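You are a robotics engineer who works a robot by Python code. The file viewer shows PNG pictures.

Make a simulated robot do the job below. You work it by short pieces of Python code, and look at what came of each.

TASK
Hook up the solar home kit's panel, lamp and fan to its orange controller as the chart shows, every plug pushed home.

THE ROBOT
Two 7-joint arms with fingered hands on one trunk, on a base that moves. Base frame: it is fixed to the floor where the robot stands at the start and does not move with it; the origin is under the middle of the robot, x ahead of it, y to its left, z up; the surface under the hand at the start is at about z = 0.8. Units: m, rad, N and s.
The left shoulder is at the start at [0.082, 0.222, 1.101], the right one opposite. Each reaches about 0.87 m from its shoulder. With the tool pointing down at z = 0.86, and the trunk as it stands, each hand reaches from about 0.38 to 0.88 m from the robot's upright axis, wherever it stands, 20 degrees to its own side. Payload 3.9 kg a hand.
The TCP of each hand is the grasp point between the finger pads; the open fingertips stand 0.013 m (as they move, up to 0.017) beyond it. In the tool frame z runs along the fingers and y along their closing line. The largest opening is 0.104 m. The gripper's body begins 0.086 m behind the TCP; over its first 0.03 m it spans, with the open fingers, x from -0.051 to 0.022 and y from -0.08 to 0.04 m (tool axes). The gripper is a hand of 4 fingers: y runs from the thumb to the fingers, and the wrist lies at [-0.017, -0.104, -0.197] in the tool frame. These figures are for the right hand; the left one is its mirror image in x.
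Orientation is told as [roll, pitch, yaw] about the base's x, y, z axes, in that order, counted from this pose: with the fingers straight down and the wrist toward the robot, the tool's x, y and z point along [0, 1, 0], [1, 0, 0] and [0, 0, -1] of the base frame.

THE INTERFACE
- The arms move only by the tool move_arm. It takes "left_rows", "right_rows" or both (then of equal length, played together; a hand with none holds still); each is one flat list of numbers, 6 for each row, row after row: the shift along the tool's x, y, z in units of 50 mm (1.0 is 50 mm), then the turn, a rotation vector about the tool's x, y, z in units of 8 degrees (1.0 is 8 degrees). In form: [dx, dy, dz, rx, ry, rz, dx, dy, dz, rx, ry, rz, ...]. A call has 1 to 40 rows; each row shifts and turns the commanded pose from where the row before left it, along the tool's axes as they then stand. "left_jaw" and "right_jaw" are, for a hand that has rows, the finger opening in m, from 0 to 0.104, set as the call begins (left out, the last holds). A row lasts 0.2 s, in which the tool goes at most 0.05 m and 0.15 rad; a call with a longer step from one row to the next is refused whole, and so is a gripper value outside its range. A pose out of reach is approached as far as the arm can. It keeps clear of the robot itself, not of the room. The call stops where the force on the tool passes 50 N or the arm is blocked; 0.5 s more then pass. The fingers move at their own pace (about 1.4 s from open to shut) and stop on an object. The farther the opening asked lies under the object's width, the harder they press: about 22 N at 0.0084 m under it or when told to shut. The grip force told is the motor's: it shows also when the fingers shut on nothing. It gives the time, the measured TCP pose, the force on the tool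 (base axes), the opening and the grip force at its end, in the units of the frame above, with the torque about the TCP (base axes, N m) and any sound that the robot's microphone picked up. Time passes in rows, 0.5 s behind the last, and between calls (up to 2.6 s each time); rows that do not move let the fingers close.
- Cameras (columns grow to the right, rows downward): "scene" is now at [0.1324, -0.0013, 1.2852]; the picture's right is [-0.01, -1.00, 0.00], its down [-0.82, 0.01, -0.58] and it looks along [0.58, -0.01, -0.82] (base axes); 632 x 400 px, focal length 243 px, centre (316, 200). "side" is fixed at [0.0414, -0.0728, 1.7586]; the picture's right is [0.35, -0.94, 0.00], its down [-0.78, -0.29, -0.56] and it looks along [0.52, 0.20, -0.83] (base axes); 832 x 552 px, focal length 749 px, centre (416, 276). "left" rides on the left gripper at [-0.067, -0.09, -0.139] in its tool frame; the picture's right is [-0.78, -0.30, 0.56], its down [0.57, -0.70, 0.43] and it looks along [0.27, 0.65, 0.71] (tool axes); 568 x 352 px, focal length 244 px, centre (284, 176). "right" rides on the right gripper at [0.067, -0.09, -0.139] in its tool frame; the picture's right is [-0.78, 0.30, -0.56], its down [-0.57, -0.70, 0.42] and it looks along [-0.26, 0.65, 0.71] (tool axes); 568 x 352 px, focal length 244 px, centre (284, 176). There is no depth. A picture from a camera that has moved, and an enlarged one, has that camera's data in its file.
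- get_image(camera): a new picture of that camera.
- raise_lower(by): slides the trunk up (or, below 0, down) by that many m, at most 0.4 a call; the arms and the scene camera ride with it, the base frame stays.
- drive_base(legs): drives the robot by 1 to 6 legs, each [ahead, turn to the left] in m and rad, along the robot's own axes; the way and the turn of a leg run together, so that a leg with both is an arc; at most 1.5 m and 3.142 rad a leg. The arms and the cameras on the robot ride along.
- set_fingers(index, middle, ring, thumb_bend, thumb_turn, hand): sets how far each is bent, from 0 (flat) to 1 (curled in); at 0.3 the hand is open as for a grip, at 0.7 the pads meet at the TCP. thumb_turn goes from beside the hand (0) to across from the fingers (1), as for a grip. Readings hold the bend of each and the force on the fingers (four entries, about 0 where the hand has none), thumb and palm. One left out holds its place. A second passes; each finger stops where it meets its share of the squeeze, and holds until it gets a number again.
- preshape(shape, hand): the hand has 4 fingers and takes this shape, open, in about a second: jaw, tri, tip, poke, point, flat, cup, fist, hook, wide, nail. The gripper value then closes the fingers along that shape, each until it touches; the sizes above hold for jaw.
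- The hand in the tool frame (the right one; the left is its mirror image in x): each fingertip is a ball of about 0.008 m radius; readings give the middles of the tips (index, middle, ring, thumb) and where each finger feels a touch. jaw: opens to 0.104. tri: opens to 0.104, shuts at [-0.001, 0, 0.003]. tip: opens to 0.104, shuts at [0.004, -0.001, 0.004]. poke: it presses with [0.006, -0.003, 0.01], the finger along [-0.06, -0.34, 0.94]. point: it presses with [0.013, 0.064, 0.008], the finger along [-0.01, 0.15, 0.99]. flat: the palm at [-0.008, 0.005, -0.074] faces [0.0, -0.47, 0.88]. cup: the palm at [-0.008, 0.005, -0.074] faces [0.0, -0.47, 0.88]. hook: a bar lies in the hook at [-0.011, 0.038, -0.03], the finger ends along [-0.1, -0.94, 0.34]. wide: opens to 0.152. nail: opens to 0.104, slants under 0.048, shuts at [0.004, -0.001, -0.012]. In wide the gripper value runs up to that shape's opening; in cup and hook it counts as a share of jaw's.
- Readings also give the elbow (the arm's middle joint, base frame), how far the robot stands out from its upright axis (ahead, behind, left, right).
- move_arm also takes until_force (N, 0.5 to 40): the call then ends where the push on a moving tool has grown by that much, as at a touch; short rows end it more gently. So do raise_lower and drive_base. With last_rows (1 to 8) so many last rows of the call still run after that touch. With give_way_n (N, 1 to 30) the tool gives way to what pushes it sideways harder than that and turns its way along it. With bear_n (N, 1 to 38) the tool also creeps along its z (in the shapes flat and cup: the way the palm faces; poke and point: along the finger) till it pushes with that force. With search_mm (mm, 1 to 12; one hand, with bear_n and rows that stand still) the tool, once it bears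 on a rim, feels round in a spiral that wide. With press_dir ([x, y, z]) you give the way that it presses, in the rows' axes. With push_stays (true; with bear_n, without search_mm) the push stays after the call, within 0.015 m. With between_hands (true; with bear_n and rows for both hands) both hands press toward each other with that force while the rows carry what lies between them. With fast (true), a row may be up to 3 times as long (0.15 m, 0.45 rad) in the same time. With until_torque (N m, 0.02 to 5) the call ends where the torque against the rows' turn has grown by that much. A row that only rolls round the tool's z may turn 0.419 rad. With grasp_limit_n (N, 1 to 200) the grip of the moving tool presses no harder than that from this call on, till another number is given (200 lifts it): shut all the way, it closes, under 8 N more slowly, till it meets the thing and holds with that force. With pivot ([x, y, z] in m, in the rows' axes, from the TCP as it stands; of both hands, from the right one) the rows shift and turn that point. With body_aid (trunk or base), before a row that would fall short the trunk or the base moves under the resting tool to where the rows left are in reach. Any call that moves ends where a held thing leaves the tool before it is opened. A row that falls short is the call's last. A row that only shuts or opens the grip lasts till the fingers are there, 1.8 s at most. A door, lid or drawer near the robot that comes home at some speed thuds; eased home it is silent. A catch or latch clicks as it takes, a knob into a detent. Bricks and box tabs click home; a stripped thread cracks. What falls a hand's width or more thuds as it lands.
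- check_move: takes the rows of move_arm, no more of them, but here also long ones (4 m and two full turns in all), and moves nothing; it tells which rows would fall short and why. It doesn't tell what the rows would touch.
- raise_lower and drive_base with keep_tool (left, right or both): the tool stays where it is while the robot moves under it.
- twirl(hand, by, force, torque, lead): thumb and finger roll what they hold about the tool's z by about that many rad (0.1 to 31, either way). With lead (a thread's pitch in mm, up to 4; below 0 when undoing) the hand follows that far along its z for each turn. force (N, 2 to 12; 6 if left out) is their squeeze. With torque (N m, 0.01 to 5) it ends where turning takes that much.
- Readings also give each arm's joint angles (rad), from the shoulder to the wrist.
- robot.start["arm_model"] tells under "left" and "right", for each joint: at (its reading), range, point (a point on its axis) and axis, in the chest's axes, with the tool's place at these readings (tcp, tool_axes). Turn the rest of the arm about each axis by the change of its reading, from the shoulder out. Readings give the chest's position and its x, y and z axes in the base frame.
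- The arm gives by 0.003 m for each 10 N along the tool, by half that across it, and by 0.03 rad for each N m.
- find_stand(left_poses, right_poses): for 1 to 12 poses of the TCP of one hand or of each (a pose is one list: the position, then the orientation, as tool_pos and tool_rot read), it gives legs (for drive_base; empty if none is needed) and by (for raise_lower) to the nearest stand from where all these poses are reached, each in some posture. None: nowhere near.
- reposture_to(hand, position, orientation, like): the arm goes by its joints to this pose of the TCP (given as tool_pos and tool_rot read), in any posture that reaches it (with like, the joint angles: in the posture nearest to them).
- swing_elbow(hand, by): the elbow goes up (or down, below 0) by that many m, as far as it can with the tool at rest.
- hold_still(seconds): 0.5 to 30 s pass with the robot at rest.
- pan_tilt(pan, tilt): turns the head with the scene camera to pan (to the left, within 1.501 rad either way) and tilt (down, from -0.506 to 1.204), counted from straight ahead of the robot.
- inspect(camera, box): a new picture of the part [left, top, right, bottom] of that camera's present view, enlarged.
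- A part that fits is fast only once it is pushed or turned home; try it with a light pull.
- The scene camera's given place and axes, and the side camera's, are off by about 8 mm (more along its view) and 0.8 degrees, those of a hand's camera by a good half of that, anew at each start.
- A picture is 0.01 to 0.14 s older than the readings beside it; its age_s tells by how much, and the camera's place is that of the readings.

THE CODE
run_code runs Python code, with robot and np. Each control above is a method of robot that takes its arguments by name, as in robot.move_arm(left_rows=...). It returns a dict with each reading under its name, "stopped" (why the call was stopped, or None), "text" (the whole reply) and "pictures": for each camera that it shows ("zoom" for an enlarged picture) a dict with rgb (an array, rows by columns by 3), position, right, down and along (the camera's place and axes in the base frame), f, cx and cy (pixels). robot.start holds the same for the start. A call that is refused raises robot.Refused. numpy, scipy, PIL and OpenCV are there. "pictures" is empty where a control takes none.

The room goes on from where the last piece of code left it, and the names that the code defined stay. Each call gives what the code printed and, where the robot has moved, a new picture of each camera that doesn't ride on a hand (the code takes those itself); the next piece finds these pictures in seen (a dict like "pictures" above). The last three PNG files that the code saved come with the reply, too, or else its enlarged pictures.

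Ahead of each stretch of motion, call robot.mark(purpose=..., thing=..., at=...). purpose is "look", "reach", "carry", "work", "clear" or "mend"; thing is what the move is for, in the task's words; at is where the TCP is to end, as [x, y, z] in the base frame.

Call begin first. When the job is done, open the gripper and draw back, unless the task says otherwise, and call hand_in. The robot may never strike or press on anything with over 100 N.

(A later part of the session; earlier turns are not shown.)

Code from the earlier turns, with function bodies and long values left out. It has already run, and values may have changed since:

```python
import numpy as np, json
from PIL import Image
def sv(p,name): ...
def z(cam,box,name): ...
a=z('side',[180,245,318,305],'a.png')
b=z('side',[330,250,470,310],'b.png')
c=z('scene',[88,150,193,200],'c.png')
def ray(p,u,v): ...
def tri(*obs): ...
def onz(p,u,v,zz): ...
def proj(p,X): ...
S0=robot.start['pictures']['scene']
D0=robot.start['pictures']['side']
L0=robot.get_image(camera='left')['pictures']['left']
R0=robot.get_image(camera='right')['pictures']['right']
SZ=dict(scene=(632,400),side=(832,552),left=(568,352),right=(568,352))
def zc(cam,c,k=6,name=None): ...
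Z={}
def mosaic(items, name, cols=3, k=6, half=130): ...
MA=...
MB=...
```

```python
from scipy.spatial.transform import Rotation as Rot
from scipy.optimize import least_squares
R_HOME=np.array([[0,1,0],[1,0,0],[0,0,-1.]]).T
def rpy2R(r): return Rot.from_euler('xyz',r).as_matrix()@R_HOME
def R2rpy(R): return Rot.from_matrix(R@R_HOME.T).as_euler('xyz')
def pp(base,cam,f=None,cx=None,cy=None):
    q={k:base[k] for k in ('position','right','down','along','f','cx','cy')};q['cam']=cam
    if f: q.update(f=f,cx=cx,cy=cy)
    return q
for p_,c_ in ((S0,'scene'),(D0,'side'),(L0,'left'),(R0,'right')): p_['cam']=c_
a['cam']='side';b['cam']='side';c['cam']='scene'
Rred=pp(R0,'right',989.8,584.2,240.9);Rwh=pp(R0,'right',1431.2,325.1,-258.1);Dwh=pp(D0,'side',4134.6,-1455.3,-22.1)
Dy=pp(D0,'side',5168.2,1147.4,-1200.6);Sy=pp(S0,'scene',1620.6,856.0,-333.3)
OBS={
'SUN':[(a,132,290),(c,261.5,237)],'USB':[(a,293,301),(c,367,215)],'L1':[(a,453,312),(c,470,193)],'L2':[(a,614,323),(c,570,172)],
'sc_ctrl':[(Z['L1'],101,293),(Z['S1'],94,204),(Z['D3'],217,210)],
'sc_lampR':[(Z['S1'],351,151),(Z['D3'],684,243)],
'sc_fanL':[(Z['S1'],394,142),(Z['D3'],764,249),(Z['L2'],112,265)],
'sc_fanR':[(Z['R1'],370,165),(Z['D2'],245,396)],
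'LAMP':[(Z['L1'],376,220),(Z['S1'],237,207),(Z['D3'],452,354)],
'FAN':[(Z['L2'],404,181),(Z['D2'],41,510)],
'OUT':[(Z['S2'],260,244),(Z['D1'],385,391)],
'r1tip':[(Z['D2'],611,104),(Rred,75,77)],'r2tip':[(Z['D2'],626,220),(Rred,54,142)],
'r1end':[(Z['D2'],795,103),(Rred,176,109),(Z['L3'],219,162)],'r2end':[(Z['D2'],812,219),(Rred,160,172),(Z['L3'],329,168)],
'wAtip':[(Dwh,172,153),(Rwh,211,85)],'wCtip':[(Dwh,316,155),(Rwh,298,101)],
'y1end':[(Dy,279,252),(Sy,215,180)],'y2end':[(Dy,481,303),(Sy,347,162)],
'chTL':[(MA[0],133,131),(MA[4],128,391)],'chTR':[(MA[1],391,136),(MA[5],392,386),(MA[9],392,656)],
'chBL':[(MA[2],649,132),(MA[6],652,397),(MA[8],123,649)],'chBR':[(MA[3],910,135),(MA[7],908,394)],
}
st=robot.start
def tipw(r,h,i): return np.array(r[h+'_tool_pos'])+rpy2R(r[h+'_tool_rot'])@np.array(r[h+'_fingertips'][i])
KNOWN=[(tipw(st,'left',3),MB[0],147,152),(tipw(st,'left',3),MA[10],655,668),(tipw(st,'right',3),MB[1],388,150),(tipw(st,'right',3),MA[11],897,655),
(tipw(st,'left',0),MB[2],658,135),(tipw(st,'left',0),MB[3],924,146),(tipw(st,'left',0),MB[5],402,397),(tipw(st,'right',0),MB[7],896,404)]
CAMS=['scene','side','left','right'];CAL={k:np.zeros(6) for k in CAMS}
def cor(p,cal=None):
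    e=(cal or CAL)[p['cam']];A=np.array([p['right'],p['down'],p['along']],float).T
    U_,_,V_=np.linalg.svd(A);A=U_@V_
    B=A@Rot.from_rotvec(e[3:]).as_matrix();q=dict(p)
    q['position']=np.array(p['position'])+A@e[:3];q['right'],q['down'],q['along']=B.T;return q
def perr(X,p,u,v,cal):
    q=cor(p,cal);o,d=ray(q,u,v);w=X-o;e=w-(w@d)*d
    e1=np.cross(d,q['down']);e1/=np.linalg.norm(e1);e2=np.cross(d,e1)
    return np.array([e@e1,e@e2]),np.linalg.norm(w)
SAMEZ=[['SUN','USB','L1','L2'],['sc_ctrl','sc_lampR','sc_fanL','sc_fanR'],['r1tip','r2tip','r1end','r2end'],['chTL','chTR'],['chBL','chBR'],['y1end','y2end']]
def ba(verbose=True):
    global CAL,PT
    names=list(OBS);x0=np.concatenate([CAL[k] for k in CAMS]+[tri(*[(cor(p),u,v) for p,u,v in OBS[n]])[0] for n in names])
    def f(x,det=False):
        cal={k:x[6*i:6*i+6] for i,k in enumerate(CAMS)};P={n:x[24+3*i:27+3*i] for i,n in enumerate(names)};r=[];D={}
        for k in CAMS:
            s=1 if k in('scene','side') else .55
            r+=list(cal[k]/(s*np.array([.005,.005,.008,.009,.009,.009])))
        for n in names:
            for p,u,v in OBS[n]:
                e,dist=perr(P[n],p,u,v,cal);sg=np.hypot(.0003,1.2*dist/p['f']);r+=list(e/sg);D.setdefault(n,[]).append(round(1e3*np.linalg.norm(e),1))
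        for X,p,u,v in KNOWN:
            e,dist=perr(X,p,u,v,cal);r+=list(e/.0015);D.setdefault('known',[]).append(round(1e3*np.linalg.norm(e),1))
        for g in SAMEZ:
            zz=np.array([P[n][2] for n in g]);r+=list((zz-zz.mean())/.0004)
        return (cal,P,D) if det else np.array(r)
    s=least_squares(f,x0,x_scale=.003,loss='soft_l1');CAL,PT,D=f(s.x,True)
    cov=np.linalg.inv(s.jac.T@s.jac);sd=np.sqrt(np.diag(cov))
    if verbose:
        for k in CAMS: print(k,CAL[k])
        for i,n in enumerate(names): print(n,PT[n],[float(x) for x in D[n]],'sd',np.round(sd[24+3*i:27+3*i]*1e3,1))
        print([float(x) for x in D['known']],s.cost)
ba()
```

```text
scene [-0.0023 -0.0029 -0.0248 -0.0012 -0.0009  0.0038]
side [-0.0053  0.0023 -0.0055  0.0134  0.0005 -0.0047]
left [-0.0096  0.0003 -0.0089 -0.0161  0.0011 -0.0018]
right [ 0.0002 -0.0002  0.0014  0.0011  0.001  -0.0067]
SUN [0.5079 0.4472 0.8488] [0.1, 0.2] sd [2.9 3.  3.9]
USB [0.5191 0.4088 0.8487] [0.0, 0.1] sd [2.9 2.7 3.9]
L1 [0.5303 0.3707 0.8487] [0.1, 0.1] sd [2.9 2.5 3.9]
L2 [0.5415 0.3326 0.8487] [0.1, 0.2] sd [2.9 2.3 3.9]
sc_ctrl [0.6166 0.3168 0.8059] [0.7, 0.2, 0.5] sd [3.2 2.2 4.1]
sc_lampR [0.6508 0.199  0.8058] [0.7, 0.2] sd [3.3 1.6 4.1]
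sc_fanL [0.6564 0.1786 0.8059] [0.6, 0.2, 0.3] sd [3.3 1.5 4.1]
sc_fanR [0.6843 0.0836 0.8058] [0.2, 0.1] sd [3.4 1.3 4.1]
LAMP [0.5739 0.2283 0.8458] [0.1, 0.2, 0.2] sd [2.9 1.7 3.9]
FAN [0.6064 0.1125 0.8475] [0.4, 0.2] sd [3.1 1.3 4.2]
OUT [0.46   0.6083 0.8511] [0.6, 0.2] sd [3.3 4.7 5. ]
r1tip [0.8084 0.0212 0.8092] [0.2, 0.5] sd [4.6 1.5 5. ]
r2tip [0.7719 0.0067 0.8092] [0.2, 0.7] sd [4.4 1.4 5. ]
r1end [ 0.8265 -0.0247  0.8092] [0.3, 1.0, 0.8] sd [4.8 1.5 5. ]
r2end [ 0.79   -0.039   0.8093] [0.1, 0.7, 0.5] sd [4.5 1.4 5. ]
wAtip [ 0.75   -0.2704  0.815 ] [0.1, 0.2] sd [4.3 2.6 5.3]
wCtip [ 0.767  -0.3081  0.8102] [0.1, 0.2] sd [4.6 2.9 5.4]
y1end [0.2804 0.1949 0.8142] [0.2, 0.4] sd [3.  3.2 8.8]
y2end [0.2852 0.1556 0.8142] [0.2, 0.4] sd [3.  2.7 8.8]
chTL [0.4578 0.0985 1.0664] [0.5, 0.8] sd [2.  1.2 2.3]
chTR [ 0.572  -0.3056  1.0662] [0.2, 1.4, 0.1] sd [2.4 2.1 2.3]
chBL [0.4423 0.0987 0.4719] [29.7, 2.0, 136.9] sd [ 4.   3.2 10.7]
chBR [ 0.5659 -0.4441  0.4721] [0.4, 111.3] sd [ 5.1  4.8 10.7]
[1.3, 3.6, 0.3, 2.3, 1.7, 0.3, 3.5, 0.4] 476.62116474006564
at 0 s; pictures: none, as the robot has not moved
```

```python
CAL={k:np.zeros(6) for k in CAMS}
for n in ('chBL','chBR'):
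    print(n,tri(*OBS[n]),[onz(*o,0.805) for o in OBS[n]])
keep={n:OBS.pop(n) for n in ('chBL','chBR')};SAMEZ.remove(['chBL','chBR'])
ba()
for n in keep: print(n,tri(*[(cor(p),u,v) for p,u,v in keep[n]]),[onz(cor(p),u,v,0.805) for p,u,v in keep[n]])
```

```text
chBL (array([0.4437, 0.067 , 0.5652]), [0.0703, 0.0334, 0.1033]) [array([0.3063, 0.0508, 0.805 ]), array([0.3183, 0.0528, 0.805 ]), array([0.5032, 0.105 , 0.805 ])]
chBR (array([ 0.4356, -0.3556,  0.7791]), [0.008, 0.008]) [array([ 0.4179, -0.3513,  0.805 ]), array([ 0.4276, -0.335 ,  0.805 ])]
scene [-0.0038 -0.0016 -0.0251  0.0017  0.0015  0.003 ]
side [-0.0022 -0.0004 -0.0056  0.0116 -0.0026 -0.0006]
left [-0.0049  0.0041 -0.0037 -0.0056 -0.0078  0.0004]
right [ 0.0012 -0.0007  0.0023 -0.0019 -0.0013 -0.0029]
SUN [0.5123 0.4517 0.8438] [0.0, 0.1] sd [2.6 2.8 3.6]
USB [0.5235 0.4129 0.8438] [0.0, 0.1] sd [2.6 2.6 3.6]
L1 [0.5347 0.3744 0.8438] [0.1, 0.2] sd [2.7 2.4 3.6]
L2 [0.5458 0.3359 0.8438] [0.1, 0.1] sd [2.7 2.1 3.6]
sc_ctrl [0.6191 0.318  0.8042] [0.3, 0.3, 0.2] sd [3.  2.  3.8]
sc_lampR [0.6527 0.2    0.8042] [0.2, 0.1] sd [3.1 1.5 3.8]
sc_fanL [0.6585 0.1798 0.8042] [0.3, 0.1, 0.1] sd [3.1 1.4 3.8]
sc_fanR [0.6855 0.0843 0.8041] [0.1, 0.1] sd [3.2 1.2 3.8]
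LAMP [0.5762 0.2296 0.8438] [0.1, 0.1, 0.0] sd [2.6 1.5 3.4]
FAN [0.6094 0.1139 0.843 ] [0.0, 0.0] sd [2.8 1.2 3.7]
OUT [0.4657 0.6166 0.8437] [0.0, 0.0] sd [2.9 4.2 4.2]
r1tip [0.8115 0.0218 0.8046] [0.1, 0.4] sd [4.5 1.4 4.7]
r2tip [0.7749 0.0073 0.8046] [0.2, 0.7] sd [4.2 1.3 4.7]
r1end [ 0.8296 -0.0243  0.8046] [0.3, 0.8, 0.2] sd [4.6 1.4 4.7]
r2end [ 0.7929 -0.0386  0.8046] [0.1, 0.4, 0.1] sd [4.3 1.3 4.7]
wAtip [ 0.7488 -0.2699  0.8146] [0.1, 0.1] sd [4.  2.4 4.9]
wCtip [ 0.7654 -0.3075  0.8099] [0.0, 0.0] sd [4.2 2.7 5. ]
y1end [0.2851 0.2007 0.7993] [0.1, 0.2] sd [2.6 2.7 7.4]
y2end [0.29   0.1606 0.7993] [0.1, 0.1] sd [2.6 2.4 7.4]
chTL [0.4595 0.099  1.0656] [0.0, 0.1] sd [1.9 1.1 2.1]
chTR [ 0.5719 -0.3057  1.0657] [0.1, 0.1, 0.1] sd [2.3 1.9 2.1]
[1.2, 1.8, 0.6, 1.8, 1.2, 1.8, 0.5, 0.2] 12.843966528196695
chBL (array([0.4479, 0.0752, 0.5574]), [0.0624, 0.0366, 0.0989]) [array([0.3148, 0.0592, 0.805 ]), array([0.3146, 0.0588, 0.805 ]), array([0.5007, 0.1127, 0.805 ])]
chBR (array([ 0.4267, -0.3456,  0.8068]), [0.0003, 0.0003]) [array([ 0.4277, -0.346 ,  0.805 ]), array([ 0.4274, -0.3469,  0.805 ])]
at 0 s; pictures: none, as the robot has not moved
```

```python
d_=PT['OUT']-PT['FAN'];print(np.degrees(np.arctan2(-d_[0],d_[1])));d_=PT['SUN']-PT['L2'];print(np.degrees(np.arctan2(-d_[0],d_[1])))
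TH=np.radians(16.0);RT=Rot.from_euler('z',TH).as_matrix();U,V,UP=RT.T
def T(X): return RT.T@np.array(X)
def B(x): return RT@np.array(x,float)
def oz(p,u,v,zz): return T(onz(cor(p),u,v,zz))
for n in PT: print(n,T(PT[n]))
def plane(p,a_,b_):
    q=cor(p);o,d1=ray(q,*a_);_,d2=ray(q,*b_);n=np.cross(d1,d2);n/=np.linalg.norm(n);return n,n@o
n1,c1=plane(S0,(410,85),(431,0));n2,c2=plane(R0,(405,118),(568,10))
for zz in (0.4,0.8,1.2): print('corner',T(np.linalg.solve([n1,n2,[0,0,1]],[c1,c2,zz])))
print('wall foot',oz(S0,545,342,0),oz(S0,465,248,0))
print('table',oz(S0,522,226,.799),oz(S0,150,347,.799),oz(D0,770,215,.799),oz(D0,520,196,.799),oz(R0,305,175,.799),oz(R0,305,330,.799),oz(R0,0,35,.799),oz(D0,0,320,.799))
print('A',oz(Rwh,211,85,.8135),oz(Rwh,211,108,.8135),oz(Rwh,210,183,.815),oz(Rwh,203,212,.8075))
print('C',oz(Rwh,298,101,.8095),oz(Rwh,298,118,.8095),oz(Rwh,299,186,.811),oz(Rwh,294,215,.8055))
print('white loop',oz(S0,489,213,.801),oz(S0,463,180,.801),oz(S0,460,205,.801),oz(D0,765,435,.801),oz(D0,745,505,.801),oz(D0,808,540,.801))
print('y1',oz(Sy,215,180,.805),oz(Sy,213,212,.805),oz(Sy,206,296,.805),oz(Sy,203,329,.805))
print('y2',oz(Sy,347,162,.805),oz(Sy,345,194,.805),oz(Sy,342,279,.805),oz(Sy,340,311,.805))
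print('yloop',oz(S0,243,185.5,.801),'redloop',oz(Rred,508,265,.801))
print('r1',[oz(Z['D2'],u_,104,.8046) for u_ in (611,661,761,795)])
sv(zc('scene',(480,250),2.2),'a.png');sv(zc('right',(150,300),2.2),'b.png');sv(zc('side',(780,470),3),'c.png')
```

```text
15.957177152767636
16.124617835880624
SUN [0.617  0.293  0.8438]
USB [0.617  0.2527 0.8438]
L1 [0.6172 0.2126 0.8438]
L2 [0.6172 0.1725 0.8438]
sc_ctrl [0.6827 0.1351 0.8042]
sc_lampR [0.6826 0.0123 0.8042]
sc_fanL [ 0.6825 -0.0087  0.8042]
sc_fanR [ 0.6822 -0.1079  0.8041]
LAMP [0.6172 0.0619 0.8438]
FAN [ 0.6172 -0.0585  0.843 ]
OUT [0.6176 0.4643 0.8437]
r1tip [ 0.7861 -0.2027  0.8046]
r2tip [ 0.7469 -0.2065  0.8046]
r1end [ 0.7908 -0.252   0.8046]
r2end [ 0.7516 -0.2557  0.8046]
wAtip [ 0.6453 -0.4659  0.8146]
wCtip [ 0.651  -0.5066  0.8099]
y1end [0.3294 0.1143 0.7993]
y2end [0.323  0.0744 0.7993]
chTL [ 0.469  -0.0315  1.0656]
chTR [ 0.4654 -0.4515  1.0657]
corner [ 1.0767 -0.8285  0.4   ]
corner [ 0.9378 -0.6889  0.8   ]
corner [ 0.7989 -0.5492  1.2   ]
wall foot [-0.087  -1.0829  0.    ] [ 0.4233 -1.0238  0.    ]
table [ 0.2432 -0.5813  0.799 ] [0.2376 0.2436 0.799 ] [ 0.8472 -0.5944  0.799 ] [ 0.8541 -0.1825  0.799 ] [ 0.8571 -0.5808  0.799 ] [ 0.4805 -0.594   0.799 ] [0.8577 0.0778 0.799 ] [0.5445 0.5947 0.799 ]
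A [ 0.6458 -0.4665  0.8135] [ 0.6375 -0.4677  0.8135] [ 0.6105 -0.4701  0.815 ] [ 0.6023 -0.4727  0.8075]
C [ 0.6512 -0.5068  0.8095] [ 0.6447 -0.5075  0.8095] [ 0.6191 -0.5096  0.811 ] [ 0.61   -0.5119  0.8055]
white loop [ 0.296  -0.5294  0.801 ] [ 0.4047 -0.5344  0.801 ] [ 0.3371 -0.476   0.801 ] [ 0.4535 -0.5167  0.801 ] [ 0.3541 -0.4741  0.801 ] [ 0.316  -0.5456  0.801 ]
y1 [0.3269 0.1129 0.805 ] [0.3171 0.1142 0.805 ] [0.2924 0.118  0.805 ] [0.2831 0.1195 0.805 ]
y2 [0.3206 0.0731 0.805 ] [0.3108 0.0749 0.805 ] [0.2854 0.0788 0.805 ] [0.2764 0.0804 0.805 ]
yloop [0.5599 0.0371 0.801 ] redloop [ 0.7815 -0.457   0.801 ]
r1 [array([ 0.7862, -0.2026,  0.8046]), array([ 0.7873, -0.2161,  0.8046]), array([ 0.7895, -0.2431,  0.8046]), array([ 0.7903, -0.2523,  0.8046])]
at 0 s; pictures: a.png, b.png, c.png
```

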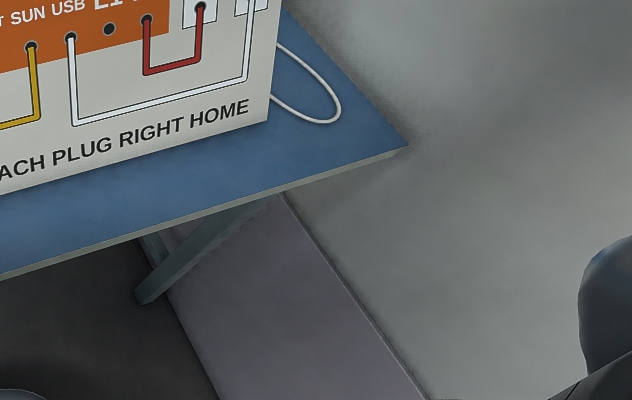

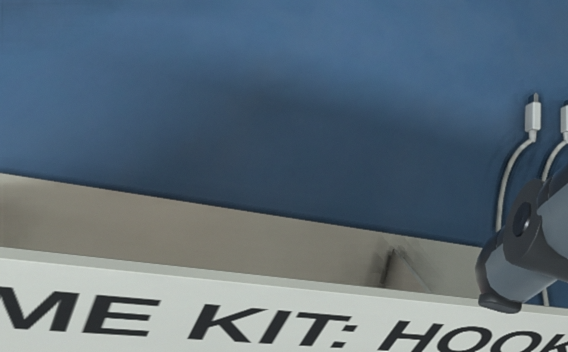

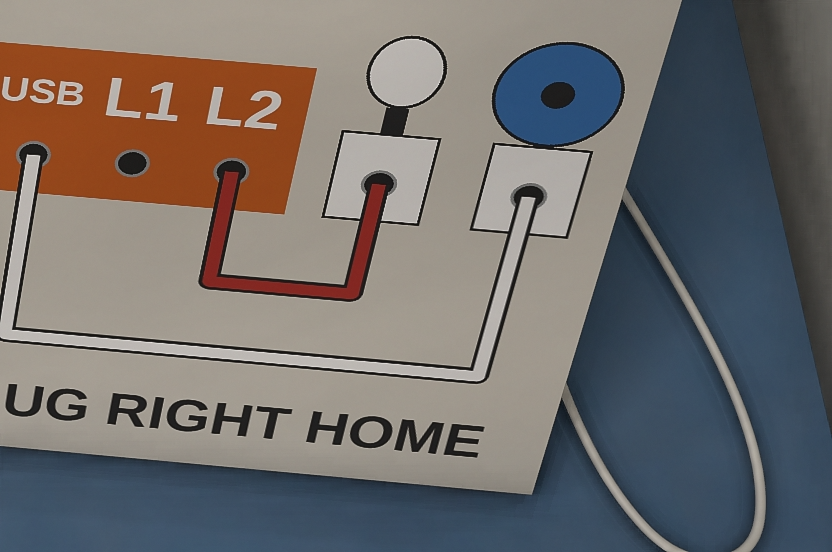

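```python
import cv2
AM=robot.start['arm_model']
def fk(h,q,chest=None,Rc=None):
    m=AM[h];R=np.eye(3);t=np.zeros(3);P=[];A=[];F=[]
    for i in range(7):
        p=R@np.array(m['point'][i])+t;ax=R@np.array(m['axis'][i]);ax/=np.linalg.norm(ax);P.append(p);A.append(ax)
        Ri=Rot.from_rotvec(ax*(q[i]-m['at'][i])).as_matrix();R=Ri@R;t=Ri@(t-p)+p;F.append((R,t))
    tcp=R@np.array(m['tcp'])+t;Rt=R@np.array(m['tool_axes']).T
    P=np.array(P);A=np.array(A)
    if chest is not None:
        P=P@Rc.T+chest;A=A@Rc.T;tcp=Rc@tcp+chest;Rt=Rc@Rt
    return tcp,Rt,P,A
def chest(r): return np.array(r['chest position']),np.array(r['chest axes']).T
def draw(p,r,name,scale=1):
    im=np.ascontiguousarray(np.asarray(p['rgb'])).copy();q=cor(p)
    for h in('left','right'):
        tcp,Rt,P,A=fk(h,r[h+'_joint angles'],*chest(r))
        pts=[tuple(int(x) for x in proj(q,X)) for X in list(P)+[tcp]]
        for i in range(len(pts)-1): cv2.line(im,pts[i],pts[i+1],(0,255,0),1)
        for i in range(7):
            cv2.circle(im,pts[i],3,(255,0,0),-1)
            for s,col in((.05,(255,255,0)),(-.05,(0,255,255))): cv2.line(im,pts[i],tuple(int(x) for x in proj(q,P[i]+s*A[i])),col,1)
    Image.fromarray(im).save(name)
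for h in('left','right'):
    tcp,Rt,P,A=fk(h,st[h+'_joint angles'],*chest(st));print(tcp,'\n',P,np.linalg.norm(np.diff(P,axis=0),axis=1))
    def cp(i,j):
        n=np.cross(A[i],A[j]);s=np.linalg.lstsq(np.c_[A[i],-A[j]],P[j]-P[i],rcond=None)[0];return P[i]+s[0]*A[i],s,abs(n@(P[j]-P[i]))/np.linalg.norm(n)
    for i in range(6): print(i,cp(i,i+1))
draw(zc('side',(190,200),2.4),st,'a.png');draw(zc('side',(720,180),3),st,'b.png');draw(D0,st,'c.png')
```

```text
[0.5255 0.3013 1.0674] 
 [[0.0699 0.1524 1.0976]
 [0.0815 0.2208 1.101 ]
 [0.1191 0.2901 1.0649]
 [0.2309 0.4479 0.9979]
 [0.2988 0.4023 1.0759]
 [0.4212 0.318  1.2641]
 [0.4542 0.318  1.2201]] [0.0695 0.0868 0.2046 0.113  0.2398 0.055 ]
0 (array([0.0699, 0.2158, 1.1172]), array([-0.0663,  0.    ]), np.float64(0.02056052828486207))
1 (array([0.0815, 0.2208, 1.101 ]), array([0.    , 0.0868]), np.float64(1.8202637895602076e-05))
2 (array([0.2069, 0.4519, 0.9806]), array([-0.2024,  0.    ]), np.float64(0.02983242828661138))
3 (array([0.2309, 0.4479, 0.9979]), array([-0.   ,  0.109]), np.float64(0.02980332032347796))
4 (array([0.3913, 0.2692, 1.2415]), array([-0.2317,  0.0615]), np.float64(4.931605342982433e-05))
5 (array([0.4212, 0.318 , 1.2641]), array([-0.   ,  0.055]), np.float64(4.608533124032772e-05))
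[ 0.5975 -0.1585  1.1268] 
 [[ 0.0699 -0.1547  1.0976]
 [ 0.0902 -0.2191  1.1142]
 [ 0.149  -0.2821  1.124 ]
 [ 0.3034 -0.4107  1.1627]
 [ 0.3874 -0.3658  1.2236]
 [ 0.4935 -0.1754  1.3235]
 [ 0.5265 -0.1754  1.2796]] [0.0695 0.0867 0.2046 0.1131 0.2398 0.055 ]
0 (array([ 0.0699, -0.2182,  1.1172]), array([ 0.0664, -0.    ]), np.float64(0.020552639844792983))
1 (array([ 0.0902, -0.2191,  1.1142]), array([ 0.    , -0.0867]), np.float64(5.870007176901093e-05))
2 (array([ 0.2862, -0.4292,  1.1469]), array([ 0.2024, -0.    ]), np.float64(0.029752657856139814))
3 (array([ 0.3034, -0.4107,  1.1627]), array([ 0.    , -0.1091]), np.float64(0.029728245949505832))
4 (array([ 0.5237, -0.224 ,  1.3462]), array([ 0.2317, -0.0616]), np.float64(5.720147459454064e-05))
5 (array([ 0.4935, -0.1754,  1.3235]), array([-0.   , -0.055]), np.float64(6.052411752051535e-06))
at 0 s; pictures: a.png, b.png, c.png
```

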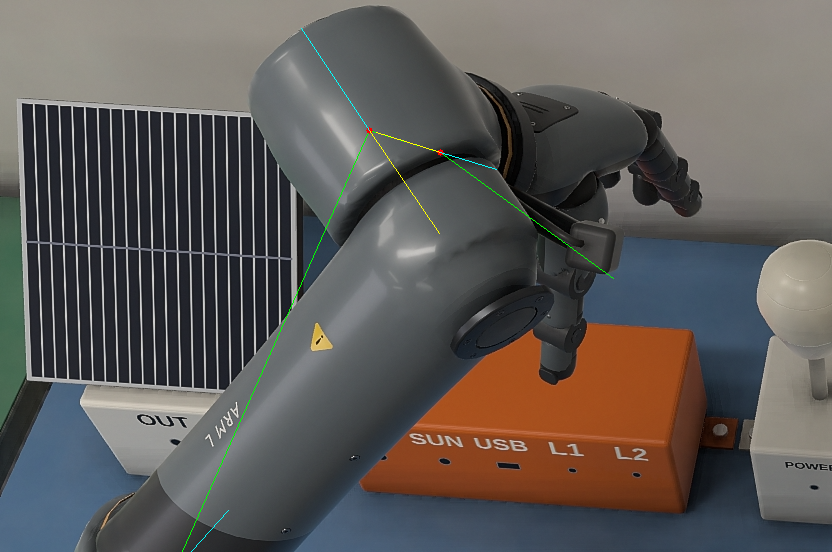

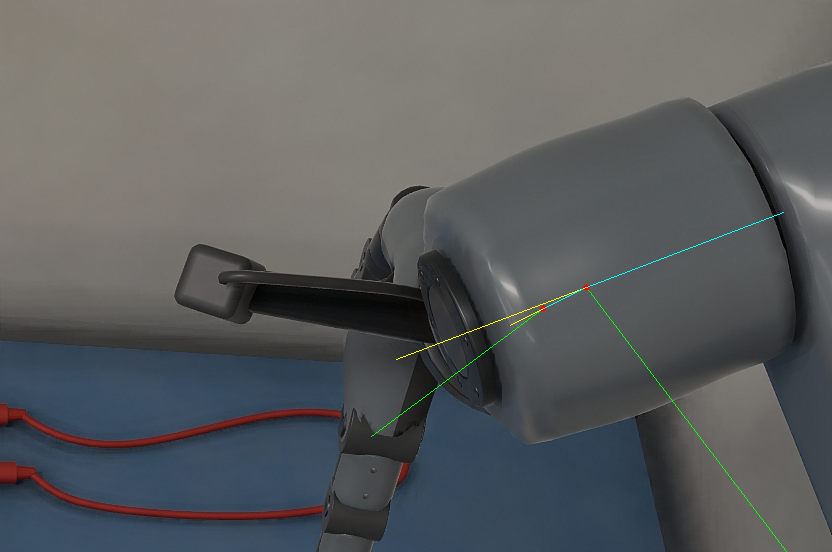

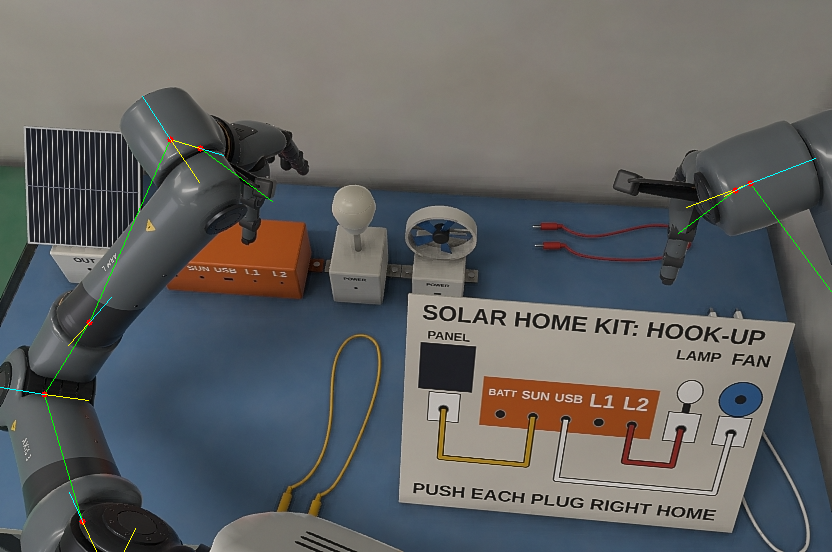

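```python
def ou(p,u,v,uu):
    o,d=ray(cor(p),u,v);o=T(o);d=T(d);return o+d*(uu-o[0])/d[0]
def ov(p,u,v,vv):
    o,d=ray(cor(p),u,v);o=T(o);d=T(d);return o+d*(vv-o[1])/d[1]
def t3(*obs):
    X,e=tri(*[(cor(p),u,v) for p,u,v in obs]);return T(X),e
print('ctrl',ou(a,697,247,.617),ou(a,733,420,.617),ou(c,31,214,.617),oz(c,75,61,.88))
print('lamp',ou(Z['D3'],294,258,.617),ou(Z['D3'],596,277,.617),ou(Z['D3'],608,453,.617),oz(Z['S1'],277,7,.88))
print('fan',ou(Z['L2'],290,216,.617),ou(Z['L2'],492,10,.617),ou(Z['D2'],197,432,.617))
print('panel base',ou(Z['S2'],333,163,.617),ou(Z['D1'],147,295,.617),ou(Z['S2'],482,276,.617))
print('panel TR',t3((S0,53,99),(D0,143,133)))
for vv in(.37,.38,.39): print(vv,ov(Z['S2'],435,109,vv),ov(S0,53,99,vv))
for vv in(.54,.55,.56): print(vv,ov(Z['D1'],13,236,vv),ov(D0,25,127,vv))
print('bulb',t3((D0,353,208),(S0,207,106),(L0,348,149)))
print('fan hub',t3((Z['D2'],60,165),(L0,430,98)))
print('ring',ou(D0,405,234,.655),ou(D0,478,236,.655),ou(D0,442,212,.655),ov(D0,442,206,-.0585))
print('strut',oz(R0,(392-284)/2.2+150,(245-176)/2.2+272,.805))
for p_,w,X in((Dy,66,PT['y1end']),(Sy,42,PT['y1end']),(Z['D2'],43.5,PT['r1end'])):
    q=cor(p_);print('dia',w/p_['f']*((X-q['position'])@q['along']))
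```

```text
ctrl [0.617  0.147  0.8797] [0.617  0.1482 0.8032] [0.617  0.3545 0.8791] [0.7033 0.354  0.88  ]
lamp [0.617  0.0974 0.8811] [0.617  0.0247 0.8819] [0.617  0.0249 0.8035] [0.7013 0.0258 0.88  ]
fan [ 0.617  -0.0193  0.8835] [ 0.617  -0.0912  0.8811] [ 0.617  -0.0947  0.8817]
panel base [0.617  0.4139 0.8769] [0.617  0.5103 0.8799] [0.617  0.4145 0.8013]
panel TR (array([0.7512, 0.3758, 1.0006]), [0.0019, 0.0019])
0.37 [0.6194 0.37   0.8906] [0.7387 0.37   1.0061]
0.38 [0.632  0.38   0.8802] [0.7543 0.38   0.9986]
0.39 [0.6446 0.39   0.8698] [0.7699 0.39   0.991 ]
0.54 [0.6223 0.54   0.8935] [0.7425 0.54   1.0084]
0.55 [0.6321 0.55   0.8794] [0.7542 0.55   0.9962]
0.56 [0.6419 0.56   0.8654] [0.766  0.56   0.9841]
bulb (array([0.6584, 0.0622, 0.9798]), [0.0011, 0.0004, 0.0008])
fan hub (array([ 0.6569, -0.0582,  0.9293]), [0.0003, 0.0003])
ring [ 0.655  -0.0083  0.9325] [ 0.655  -0.11    0.9389] [ 0.655  -0.0588  0.986 ] [ 0.653  -0.0585  1.0008]
strut [ 0.5016 -0.3644  0.805 ]
dia 0.012523123354167488
dia 0.013163957336507968
dia 0.011793434323253039
at 0 s; pictures: none, as the robot has not moved
```

```python
ZT=0.799
def sdbox(P,lo,hi):
    lo=np.array(lo);hi=np.array(hi);d=np.maximum(lo-P,P-hi);return np.linalg.norm(np.maximum(d,0),axis=1)+np.minimum(d.max(1),0)
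def sdslab(P,a_,b_,v0,v1,th):
    a_=np.array(a_);b_=np.array(b_);e=b_-a_;L=np.linalg.norm(e);e/=L;n=np.array([-e[1],e[0]]);q=P[:,[0,2]]-a_
    return sdbox(np.c_[q@e,P[:,1],q@n],[0,v0,-th],[L,v1,0])
def room(P):
    D={'table':sdbox(P,[.238,-.59,ZT-.04],[.857,.60,ZT]),'back':.86-P[:,0],'side':P[:,1]+.595,
    'chart':sdslab(P,(.319,.805),(.469,1.066),-.452,-.031,.005),'foot':sdbox(P,[.32,-.452,ZT],[.513,-.031,.806]),
    'strut1':sdslab(P,(.41,.965),(.505,.805),-.37,-.36,.03),'strut2':sdslab(P,(.41,.965),(.505,.805),-.122,-.112,.03),
    'ctrl':sdbox(P,[.617,.147,ZT],[.71,.357,.881]),'lamp':sdbox(P,[.617,.024,ZT],[.705,.099,.883]),'fan':sdbox(P,[.617,-.096,ZT],[.705,-.02,.883]),
    'pbase':sdbox(P,[.617,.413,ZT],[.72,.512,.88]),'panel':sdslab(P,(.628,.884),(.752,1.0),.376,.549,.01),
    'bulb':np.linalg.norm(P-[.658,.062,.98],axis=1)-.032,'stem':sdbox(P,[.645,.048,.88],[.672,.076,.96])}
    rr=np.hypot(P[:,1]+.0585,P[:,2]-.936)-.054;du=np.abs(P[:,0]-.658)-.016
    D['ring']=np.hypot(np.maximum(rr,0),np.maximum(du,0))+np.minimum(np.maximum(rr,du),0)
    return D
def seg(a_,b_,r0,r1,n): return [(np.array(a_)+(np.array(b_)-np.array(a_))*t,r0+(r1-r0)*t) for t in np.linspace(0,1,n)]
def handsph(h):
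    s=[]
    for x in(-.032,.003):
        s+=seg((x,-.06,-.135),(x,.022,-.085),.024,.02,5)+seg((x,-.06,-.135),(x,-.05,-.095),.022,.022,2)
    s+=seg((-.017,-.071,-.153),(-.017,-.05,-.125),.04,.038,2)
    s+=seg((.008,-.04,-.075),(0,-.035,-.035),.016,.012,3)+seg((.01,.03,-.07),(.008,.036,-.035),.013,.011,3)+seg((-.035,.03,-.07),(-.035,.03,-.04),.014,.014,2)
    s+=seg((.067,-.093,-.142),(.01,-.07,-.145),.019,.013,4)
    C=np.array([p for p,r in s]);r=np.array([r for p,r in s])
    if h=='left': C[:,0]*=-1
    return C,r
HS={h:handsph(h) for h in('left','right')}
def armsph(h,q,ch,Rc):
    tcp,Rt,P,A=fk(h,q,ch,Rc)
    sg=1 if h=='left' else -1
    Wp=P[5]+sg*.0615*A[5];E=P[3]
    s=seg(P[1],E,.055,.05,6)+seg(E,P[4],.055,.044,3)+seg(P[4],Wp,.042,.04,7)+seg(P[5]-sg*.012*A[5],Wp+sg*.008*A[5],.045,.044,3)
    C=np.array([p for p,r in s]);r=np.array([r for p,r in s]);Ch,rh=HS[h]
    return np.r_[C,Ch@Rt.T+tcp],np.r_[r,rh],tcp,Rt,P,A
def clear(h,q,ch,Rc,full=False):
    C,r,tcp,Rt,P,A=armsph(h,q,ch,Rc);D=room(C@RT)
    o={k:(float((d-r).min()),int((d-r).argmin())) for k,d in D.items()}
    k=min(o,key=lambda k:o[k][0]);return o if full else (round(o[k][0],3),k,o[k][1])
def jac(tcp,P,A): return np.r_[np.cross(A,tcp-P).T,A.T]
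def ikstep(h,q,pos,R,ch,Rc,it=20,null=0.0):
    rg=np.array(AM[h]['range']);q=np.array(q,float)
    for _ in range(it):
        tcp,Rt,P,A=fk(h,q,ch,Rc);e=np.r_[pos-tcp,.3*Rot.from_matrix(R@Rt.T).as_rotvec()]
        if np.linalg.norm(e)<1e-4 and _>2: break
        J=jac(tcp,P,A);J[3:]*=.3
        x=(q-rg.mean(1))/(np.diff(rg)[:,0]/2);w=1/(1+20*np.maximum(abs(x)-.7,0)**2/.09)
        Jp=(w[:,None]*J.T)@np.linalg.inv((J*w)@J.T+1e-4*np.eye(6));dq=Jp@e
        if _<2: dq+=(np.eye(7)-Jp@J)@(-null*x**3)
        q=np.clip(q+dq*min(1,.3/max(abs(dq).max(),1e-9)),rg[:,0]+.02,rg[:,1]-.02)
    return q,float(np.linalg.norm(e))
def grip(h,p,alpha=0,roll=0):
    # tool axes (base frame) for an index-first pinch of a plug whose tip points along p (table frame); alpha: lean back, roll about p
    p=B(p);p/=np.linalg.norm(p);dn=-UP-(-UP@p)*p;dn/=np.linalg.norm(dn);a_=np.radians(alpha)
    zt=np.cos(a_)*dn+np.sin(a_)*p;xt=(np.cos(a_)*p-np.sin(a_)*dn)*(1 if h=='right' else -1)
    return Rot.from_rotvec(p*np.radians(roll)).as_matrix()@np.c_[xt,np.cross(zt,xt),zt]
def hd(deg): return np.array([np.cos(np.radians(deg)),np.sin(np.radians(deg)),0])
from scipy.interpolate import PchipInterpolator
def path(start,ways,ds=.04,da=.12,ease=True):
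    # smooth path through way poses (base frame); returns poses, one per row
    W=[start]+list(ways);Ps=np.array([w[0] for w in W]);rv=[Rot.from_matrix(W[i+1][1]@W[i][1].T).as_rotvec() for i in range(len(W)-1)]
    L=np.array([max(np.linalg.norm(Ps[i+1]-Ps[i])/ds,np.linalg.norm(rv[i])/da,.05) for i in range(len(rv))]);s=np.r_[0,np.cumsum(L)]
    f=PchipInterpolator(s,Ps) if len(W)>2 else (lambda t:Ps[0]+(Ps[1]-Ps[0])*t/s[-1])
    def at(t):
        i=min(np.searchsorted(s,t,side='right')-1,len(rv)-1);return np.array(f(t)),Rot.from_rotvec(rv[i]*(t-s[i])/L[i]).as_matrix()@W[i][1]
    n=int(np.ceil(s[-1]))+(2 if ease and s[-1]>1.5 else 0)
    while True:
        w=np.ones(n)
        if ease and n>3: w[0]=.5;w[-1]=.35;w[-2]=.7
        out=[at(t) for t in np.cumsum(w)/w.sum()*s[-1]];pr=[start]+out
        if all(np.linalg.norm(pr[i+1][0]-pr[i][0])<.049 and Rot.from_matrix(pr[i+1][1]@pr[i][1].T).magnitude()<.147 for i in range(n)): return out
        n+=1
def rows(start,poses):
    o=[];p,R=start
    for p2,R2 in poses:
        o+=list(R.T@(p2-p)/.05)+list(Rot.from_matrix(R.T@R2).as_rotvec()/np.radians(8));p,R=p2,R2
    return [float(x) for x in o]
def pose(r,h): return np.array(r[h+'_tool_pos']),rpy2R(r[h+'_tool_rot'])
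def sim(h,q,poses,ch,Rc,null=.1,show=3):
    worst=(9,)
    for i,(p,R) in enumerate(poses):
        q,e=ikstep(h,q,p,R,ch,Rc,null=null);c_=clear(h,q,ch,Rc);worst=min(worst,c_+(i,))
        if show and (i%show==0 or i==len(poses)-1 or e>.002): print(i,T(p).round(3),q.round(2),'err %.3f'%e,c_,'elb',T(fk(h,q,ch,Rc)[2][3]).round(2))
    return q,worst
ch0,Rc0=chest(st)
for up in(.15,.25):
    print('up',up);ch=ch0+[0,0,up];s0=pose(st,'left');s0=(s0[0]+[0,0,up],s0[1])
    P1=path(s0,[(B([.306,.116,.90]),grip('left',hd(171))),(B([.306,.116,.812]),grip('left',hd(171)))])
    q,w=sim('left',st['left_joint angles'],P1,ch,Rc0,show=6);print(w)
    P2=path(P1[-1],[(B([.306,.116,.87]),grip('left',hd(171))),(B([.45,.3,.88]),grip('left',hd(85))),(B([.57,.464,.85]),grip('left',hd(0))),(B([.602,.464,.844]),grip('left',hd(0)))])
    q,w=sim('left',q,P2,ch,Rc0,show=4);print(w)
```

```text
93 0.879] [-1.13  2.42  0.53  2.08  2.67 -0.83 -2.18] err 0.000 (0.103, 'table', 37) elb [0.32 0.36 1.37]
10 [0.396 0.23  0.879] [-1.13  2.53  0.47  1.93  2.71 -0.98 -2.45] err 0.002 (0.104, 'table', 37) elb [0.34 0.33 1.38]
11 [0.41  0.249 0.88 ] [-1.13  2.55  0.47  1.86  2.68 -1.04 -2.55] err 0.015 (0.111, 'table', 40) elb [0.34 0.33 1.38]
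12 [0.424 0.266 0.88 ] [-1.13  2.55  0.48  1.81  2.63 -1.1  -2.64] err 0.029 (0.117, 'table', 40) elb [0.34 0.33 1.38]
13 [0.437 0.283 0.88 ] [-1.13  2.55  0.48  1.77  2.58 -1.14 -2.73] err 0.041 (0.123, 'table', 40) elb [0.34 0.33 1.38]
14 [0.448 0.297 0.88 ] [-1.13  2.55  0.48  1.74  2.52 -1.18 -2.82] err 0.050 (0.114, 'ctrl', 37) elb [0.34 0.33 1.38]
15 [0.458 0.311 0.88 ] [-1.13  2.55  0.48  1.72  2.45 -1.19 -2.9 ] err 0.057 (0.106, 'ctrl', 37) elb [0.34 0.33 1.38]
16 [0.467 0.325 0.879] [-1.13  2.55  0.47  1.71  2.39 -1.2  -2.97] err 0.061 (0.1, 'ctrl', 37) elb [0.34 0.33 1.38]
17 [0.475 0.339 0.878] [-1.13  2.55  0.49  1.71  2.29 -1.21 -2.98] err 0.071 (0.095, 'ctrl', 37) elb [0.34 0.33 1.38]
18 [0.482 0.353 0.877] [-1.13  2.55  0.49  1.72  2.2  -1.21 -2.98] err 0.084 (0.091, 'ctrl', 37) elb [0.34 0.33 1.38]
19 [0.49  0.367 0.875] [-1.13  2.55  0.48  1.73  2.11 -1.2  -2.98] err 0.098 (0.087, 'ctrl', 37) elb [0.34 0.33 1.38]
20 [0.497 0.381 0.873] [-1.13  2.53  0.47  1.74  2.01 -1.18 -2.98] err 0.115 (0.084, 'ctrl', 37) elb [0.34 0.33 1.38]
21 [0.505 0.395 0.871] [-1.13  2.51  0.45  1.75  1.92 -1.16 -2.98] err 0.133 (0.081, 'ctrl', 37) elb [0.33 0.34 1.38]
22 [0.513 0.408 0.868] [-1.13  2.5   0.42  1.76  1.84 -1.11 -2.98] err 0.150 (0.077, 'ctrl', 37) elb [0.33 0.34 1.38]
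23 [0.522 0.421 0.865] [-1.13  2.5   0.38  1.76  1.77 -1.06 -2.98] err 0.167 (0.071, 'panel', 37) elb [0.33 0.34 1.37]
24 [0.531 0.433 0.862] [-1.13  2.52  0.32  1.76  1.7  -0.98 -2.98] err 0.182 (0.064, 'panel', 37) elb [0.33 0.34 1.37]
25 [0.542 0.444 0.858] [-1.13  2.55  0.25  1.76  1.64 -0.88 -2.98] err 0.198 (0.057, 'panel', 37) elb [0.34 0.33 1.37]
26 [0.554 0.454 0.855] [-1.13  2.55  0.19  1.74  1.59 -0.79 -2.98] err 0.219 (0.051, 'panel', 37) elb [0.34 0.34 1.37]
27 [0.567 0.462 0.851] [-1.13  2.55  0.13  1.72  1.53 -0.68 -2.98] err 0.242 (0.046, 'panel', 37) elb [0.34 0.34 1.37]
28 [0.587 0.465 0.847] [-1.13  2.55  0.18  1.65  1.57 -0.68 -2.98] err 0.279 (0.04, 'panel', 37) elb [0.34 0.34 1.37]
29 [0.602 0.464 0.844] [-1.13  2.55  0.24  1.6   1.61 -0.71 -2.98] err 0.307 (0.038, 'panel', 37) elb [0.34 0.33 1.37]
(0.038, 'panel', 37, 29)
up 0.25
0 [0.569 0.143 1.305] [ 0.49  1.14  0.09  2.27  1.16 -1.78  0.69] err 0.000 (0.237, 'back', 41) elb [0.32 0.4  1.27]
2 [0.497 0.136 1.25 ] [ 0.05  1.24  0.33  2.49  1.3  -1.53  0.59] err 0.017 (0.262, 'chart', 40) elb [0.24 0.45 1.26]
3 [0.465 0.132 1.221] [-0.79  1.59  0.94  2.49  1.47 -1.02  0.55] err 0.059 (0.258, 'chart', 40) elb [0.17 0.48 1.39]
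4 [0.435 0.129 1.191] [-1.05  1.52  1.07  2.49  1.45 -0.9   0.42] err 0.111 (0.262, 'chart', 40) elb [0.13 0.48 1.39]
5 [0.409 0.127 1.16 ] [-1.13  1.42  1.02  2.49  1.42 -0.84  0.25] err 0.159 (0.263, 'bulb', 40) elb [0.1  0.49 1.38]
6 [0.385 0.124 1.129] [-1.13  1.31  0.86  2.49  1.36 -0.83  0.07] err 0.192 (0.257, 'bulb', 40) elb [0.07 0.48 1.36]
7 [0.364 0.122 1.096] [-1.13  1.26  0.7   2.49  1.3  -0.81 -0.1 ] err 0.203 (0.248, 'ctrl', 42) elb [0.06 0.48 1.35]
8 [0.346 0.12  1.063] [-1.13  1.32  0.55  2.49  1.23 -0.73 -0.21] err 0.188 (0.229, 'ctrl', 42) elb [0.07 0.48 1.36]
9 [0.331 0.119 1.03 ] [-1.13  1.5   0.42  2.49  1.17 -0.58 -0.26] err 0.152 (0.212, 'chart', 40) elb [0.12 0.49 1.38]
10 [0.32  0.117 0.996] [-1.13  1.82  0.27  2.49  0.95 -0.29 -0.08] err 0.091 (0.163, 'chart', 40) elb [0.19 0.47 1.42]
11 [0.312 0.117 0.961] [-1.13  2.06  0.24  2.48  0.42 -0.03  0.38] err 0.071 (0.106, 'chart', 42) elb [0.25 0.44 1.44]
12 [0.307 0.116 0.926] [-1.13  2.18  0.33  2.45  0.62  0.02  0.13] err 0.170 (0.083, 'chart', 42) elb [0.28 0.41 1.45]
13 [0.306 0.116 0.891] [-1.13  2.55  0.36  2.38  1.9   0.32 -0.86] err 0.140 (0.074, 'chart', 42) elb [0.34 0.33 1.48]
14 [0.306 0.116 0.853] [-1.13  2.55  0.37  2.33  1.91  0.4  -0.87] err 0.221 (0.069, 'chart', 42) elb [0.34 0.33 1.48]
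15 [0.306 0.116 0.826] [-1.13  2.55  0.38  2.3   1.91  0.46 -0.89] err 0.265 (0.063, 'chart', 40) elb [0.34 0.33 1.48]
16 [0.306 0.116 0.812] [-1.13  2.55  0.38  2.28  1.91  0.49 -0.89] err 0.289 (0.062, 'chart', 40) elb [0.34 0.33 1.48]
(0.062, 'chart', 40, 16)
0 [0.306 0.116 0.836] [-1.13  2.55  0.38  2.31  1.91  0.44 -0.88] err 0.246 (0.064, 'chart', 40) elb [0.34 0.33 1.48]
1 [0.306 0.116 0.87 ] [-1.13  2.55  0.37  2.35  1.91  0.37 -0.87] err 0.180 (0.068, 'chart', 42) elb [0.34 0.33 1.48]
2 [0.308 0.118 0.872] [-1.13  2.55  0.34  2.33  1.68  0.33 -0.75] err 0.177 (0.069, 'chart', 42) elb [0.34 0.33 1.48]
3 [0.312 0.124 0.873] [-1.13  2.55  0.29  2.29  1.36  0.33 -0.54] err 0.173 (0.073, 'chart', 42) elb [0.34 0.33 1.48]
4 [0.32  0.133 0.875] [-1.13  2.55  0.24  2.22  1.01  0.36 -0.32] err 0.170 (0.082, 'chart', 42) elb [0.34 0.33 1.47]
5 [0.329 0.145 0.876] [-1.13  2.55  0.2   2.14  0.72  0.43 -0.13] err 0.169 (0.093, 'chart', 42) elb [0.34 0.34 1.47]
6 [0.34  0.159 0.877] [-1.13  2.55  0.19  2.04  0.49  0.51 -0.01] err 0.170 (0.108, 'chart', 42) elb [0.34 0.34 1.47]
7 [0.353 0.176 0.878] [-1.13  2.55  0.18  1.95  0.33  0.59  0.05] err 0.173 (0.124, 'chart', 42) elb [0.34 0.34 1.47]
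8 [0.367 0.193 0.879] [-1.13  2.55  0.18  1.87  0.2   0.68  0.07] err 0.178 (0.143, 'chart', 42) elb [0.34 0.34 1.47]
9 [0.381 0.212 0.879] [-1.13  2.55  0.17  1.79  0.1   0.76  0.05] err 0.183 (0.163, 'chart', 42) elb [0.34 0.34 1.47]
10 [0.396 0.23  0.879] [-1.13  2.55  0.17  1.71  0.01  0.83  0.02] err 0.191 (0.165, 'ctrl', 37) elb [0.34 0.34 1.47]
11 [0.41  0.249 0.88 ] [-1.13  2.55  0.17  1.63 -0.06  0.89 -0.03] err 0.198 (0.164, 'ctrl', 37) elb [0.34 0.34 1.47]
12 [0.424 0.266 0.88 ] [-1.13  2.55  0.17  1.57 -0.12  0.94 -0.09] err 0.205 (0.165, 'ctrl', 37) elb [0.34 0.34 1.47]
13 [0.437 0.283 0.88 ] [-1.13  2.55  0.17  1.51 -0.19  0.97 -0.16] err 0.212 (0.168, 'ctrl', 37) elb [0.34 0.34 1.47]
14 [0.448 0.297 0.88 ] [-1.13  2.55  0.18  1.46 -0.25  1.   -0.22] err 0.218 (0.172, 'ctrl', 37) elb [0.34 0.34 1.47]
15 [0.458 0.311 0.88 ] [-1.13  2.55  0.18  1.43 -0.31  1.01 -0.29] err 0.222 (0.166, 'panel', 37) elb [0.34 0.34 1.47]
16 [0.467 0.325 0.879] [-1.13  2.55  0.18  1.4  -0.38  1.   -0.35] err 0.226 (0.159, 'panel', 37) elb [0.34 0.34 1.47]
17 [0.475 0.339 0.878] [-1.13  2.55  0.18  1.38 -0.45  0.99 -0.42] err 0.229 (0.153, 'panel', 37) elb [0.34 0.34 1.47]
18 [0.482 0.353 0.877] [-1.13  2.55  0.18  1.36 -0.51  0.97 -0.48] err 0.232 (0.146, 'panel', 37) elb [0.34 0.34 1.47]
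19 [0.49  0.367 0.875] [-1.13  2.55  0.18  1.34 -0.58  0.94 -0.54] err 0.234 (0.141, 'panel', 37) elb [0.34 0.34 1.47]
20 [0.497 0.381 0.873] [-1.13  2.55  0.17  1.33 -0.65  0.91 -0.6 ] err 0.237 (0.135, 'panel', 37) elb [0.34 0.34 1.47]
21 [0.505 0.395 0.871] [-1.13  2.55  0.17  1.32 -0.71  0.87 -0.66] err 0.241 (0.13, 'panel', 37) elb [0.34 0.34 1.47]
22 [0.513 0.408 0.868] [-1.13  2.55  0.17  1.31 -0.78  0.82 -0.72] err 0.245 (0.126, 'panel', 37) elb [0.34 0.34 1.47]
23 [0.522 0.421 0.865] [-1.13  2.55  0.16  1.3  -0.85  0.77 -0.78] err 0.250 (0.121, 'panel', 40) elb [0.34 0.34 1.47]
24 [0.531 0.433 0.862] [-1.13  2.55  0.16  1.29 -0.91  0.71 -0.84] err 0.257 (0.114, 'panel', 40) elb [0.34 0.34 1.47]
25 [0.542 0.444 0.858] [-1.13  2.55  0.15  1.28 -0.97  0.65 -0.89] err 0.266 (0.108, 'panel', 40) elb [0.34 0.34 1.47]
26 [0.554 0.454 0.855] [-1.13  2.55  0.15  1.26 -1.02  0.59 -0.95] err 0.276 (0.102, 'panel', 40) elb [0.34 0.34 1.47]
27 [0.567 0.462 0.851] [-1.13  2.55  0.14  1.24 -1.07  0.52 -1.01] err 0.288 (0.097, 'panel', 40) elb [0.34 0.34 1.47]
28 [0.587 0.465 0.847] [-1.13  2.55  0.13  1.19 -0.98  0.5  -1.1 ] err 0.308 (0.101, 'panel', 40) elb [0.34 0.34 1.47]
29 [0.602 0.464 0.844] [-1.13  2.55  0.12  1.15 -0.89  0.5  -1.16] err 0.324 (0.108, 'panel', 40) elb [0.34 0.34 1.47]
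(0.064, 'chart', 40, 0)
at 0 s; pictures: none, as the robot has not moved
```

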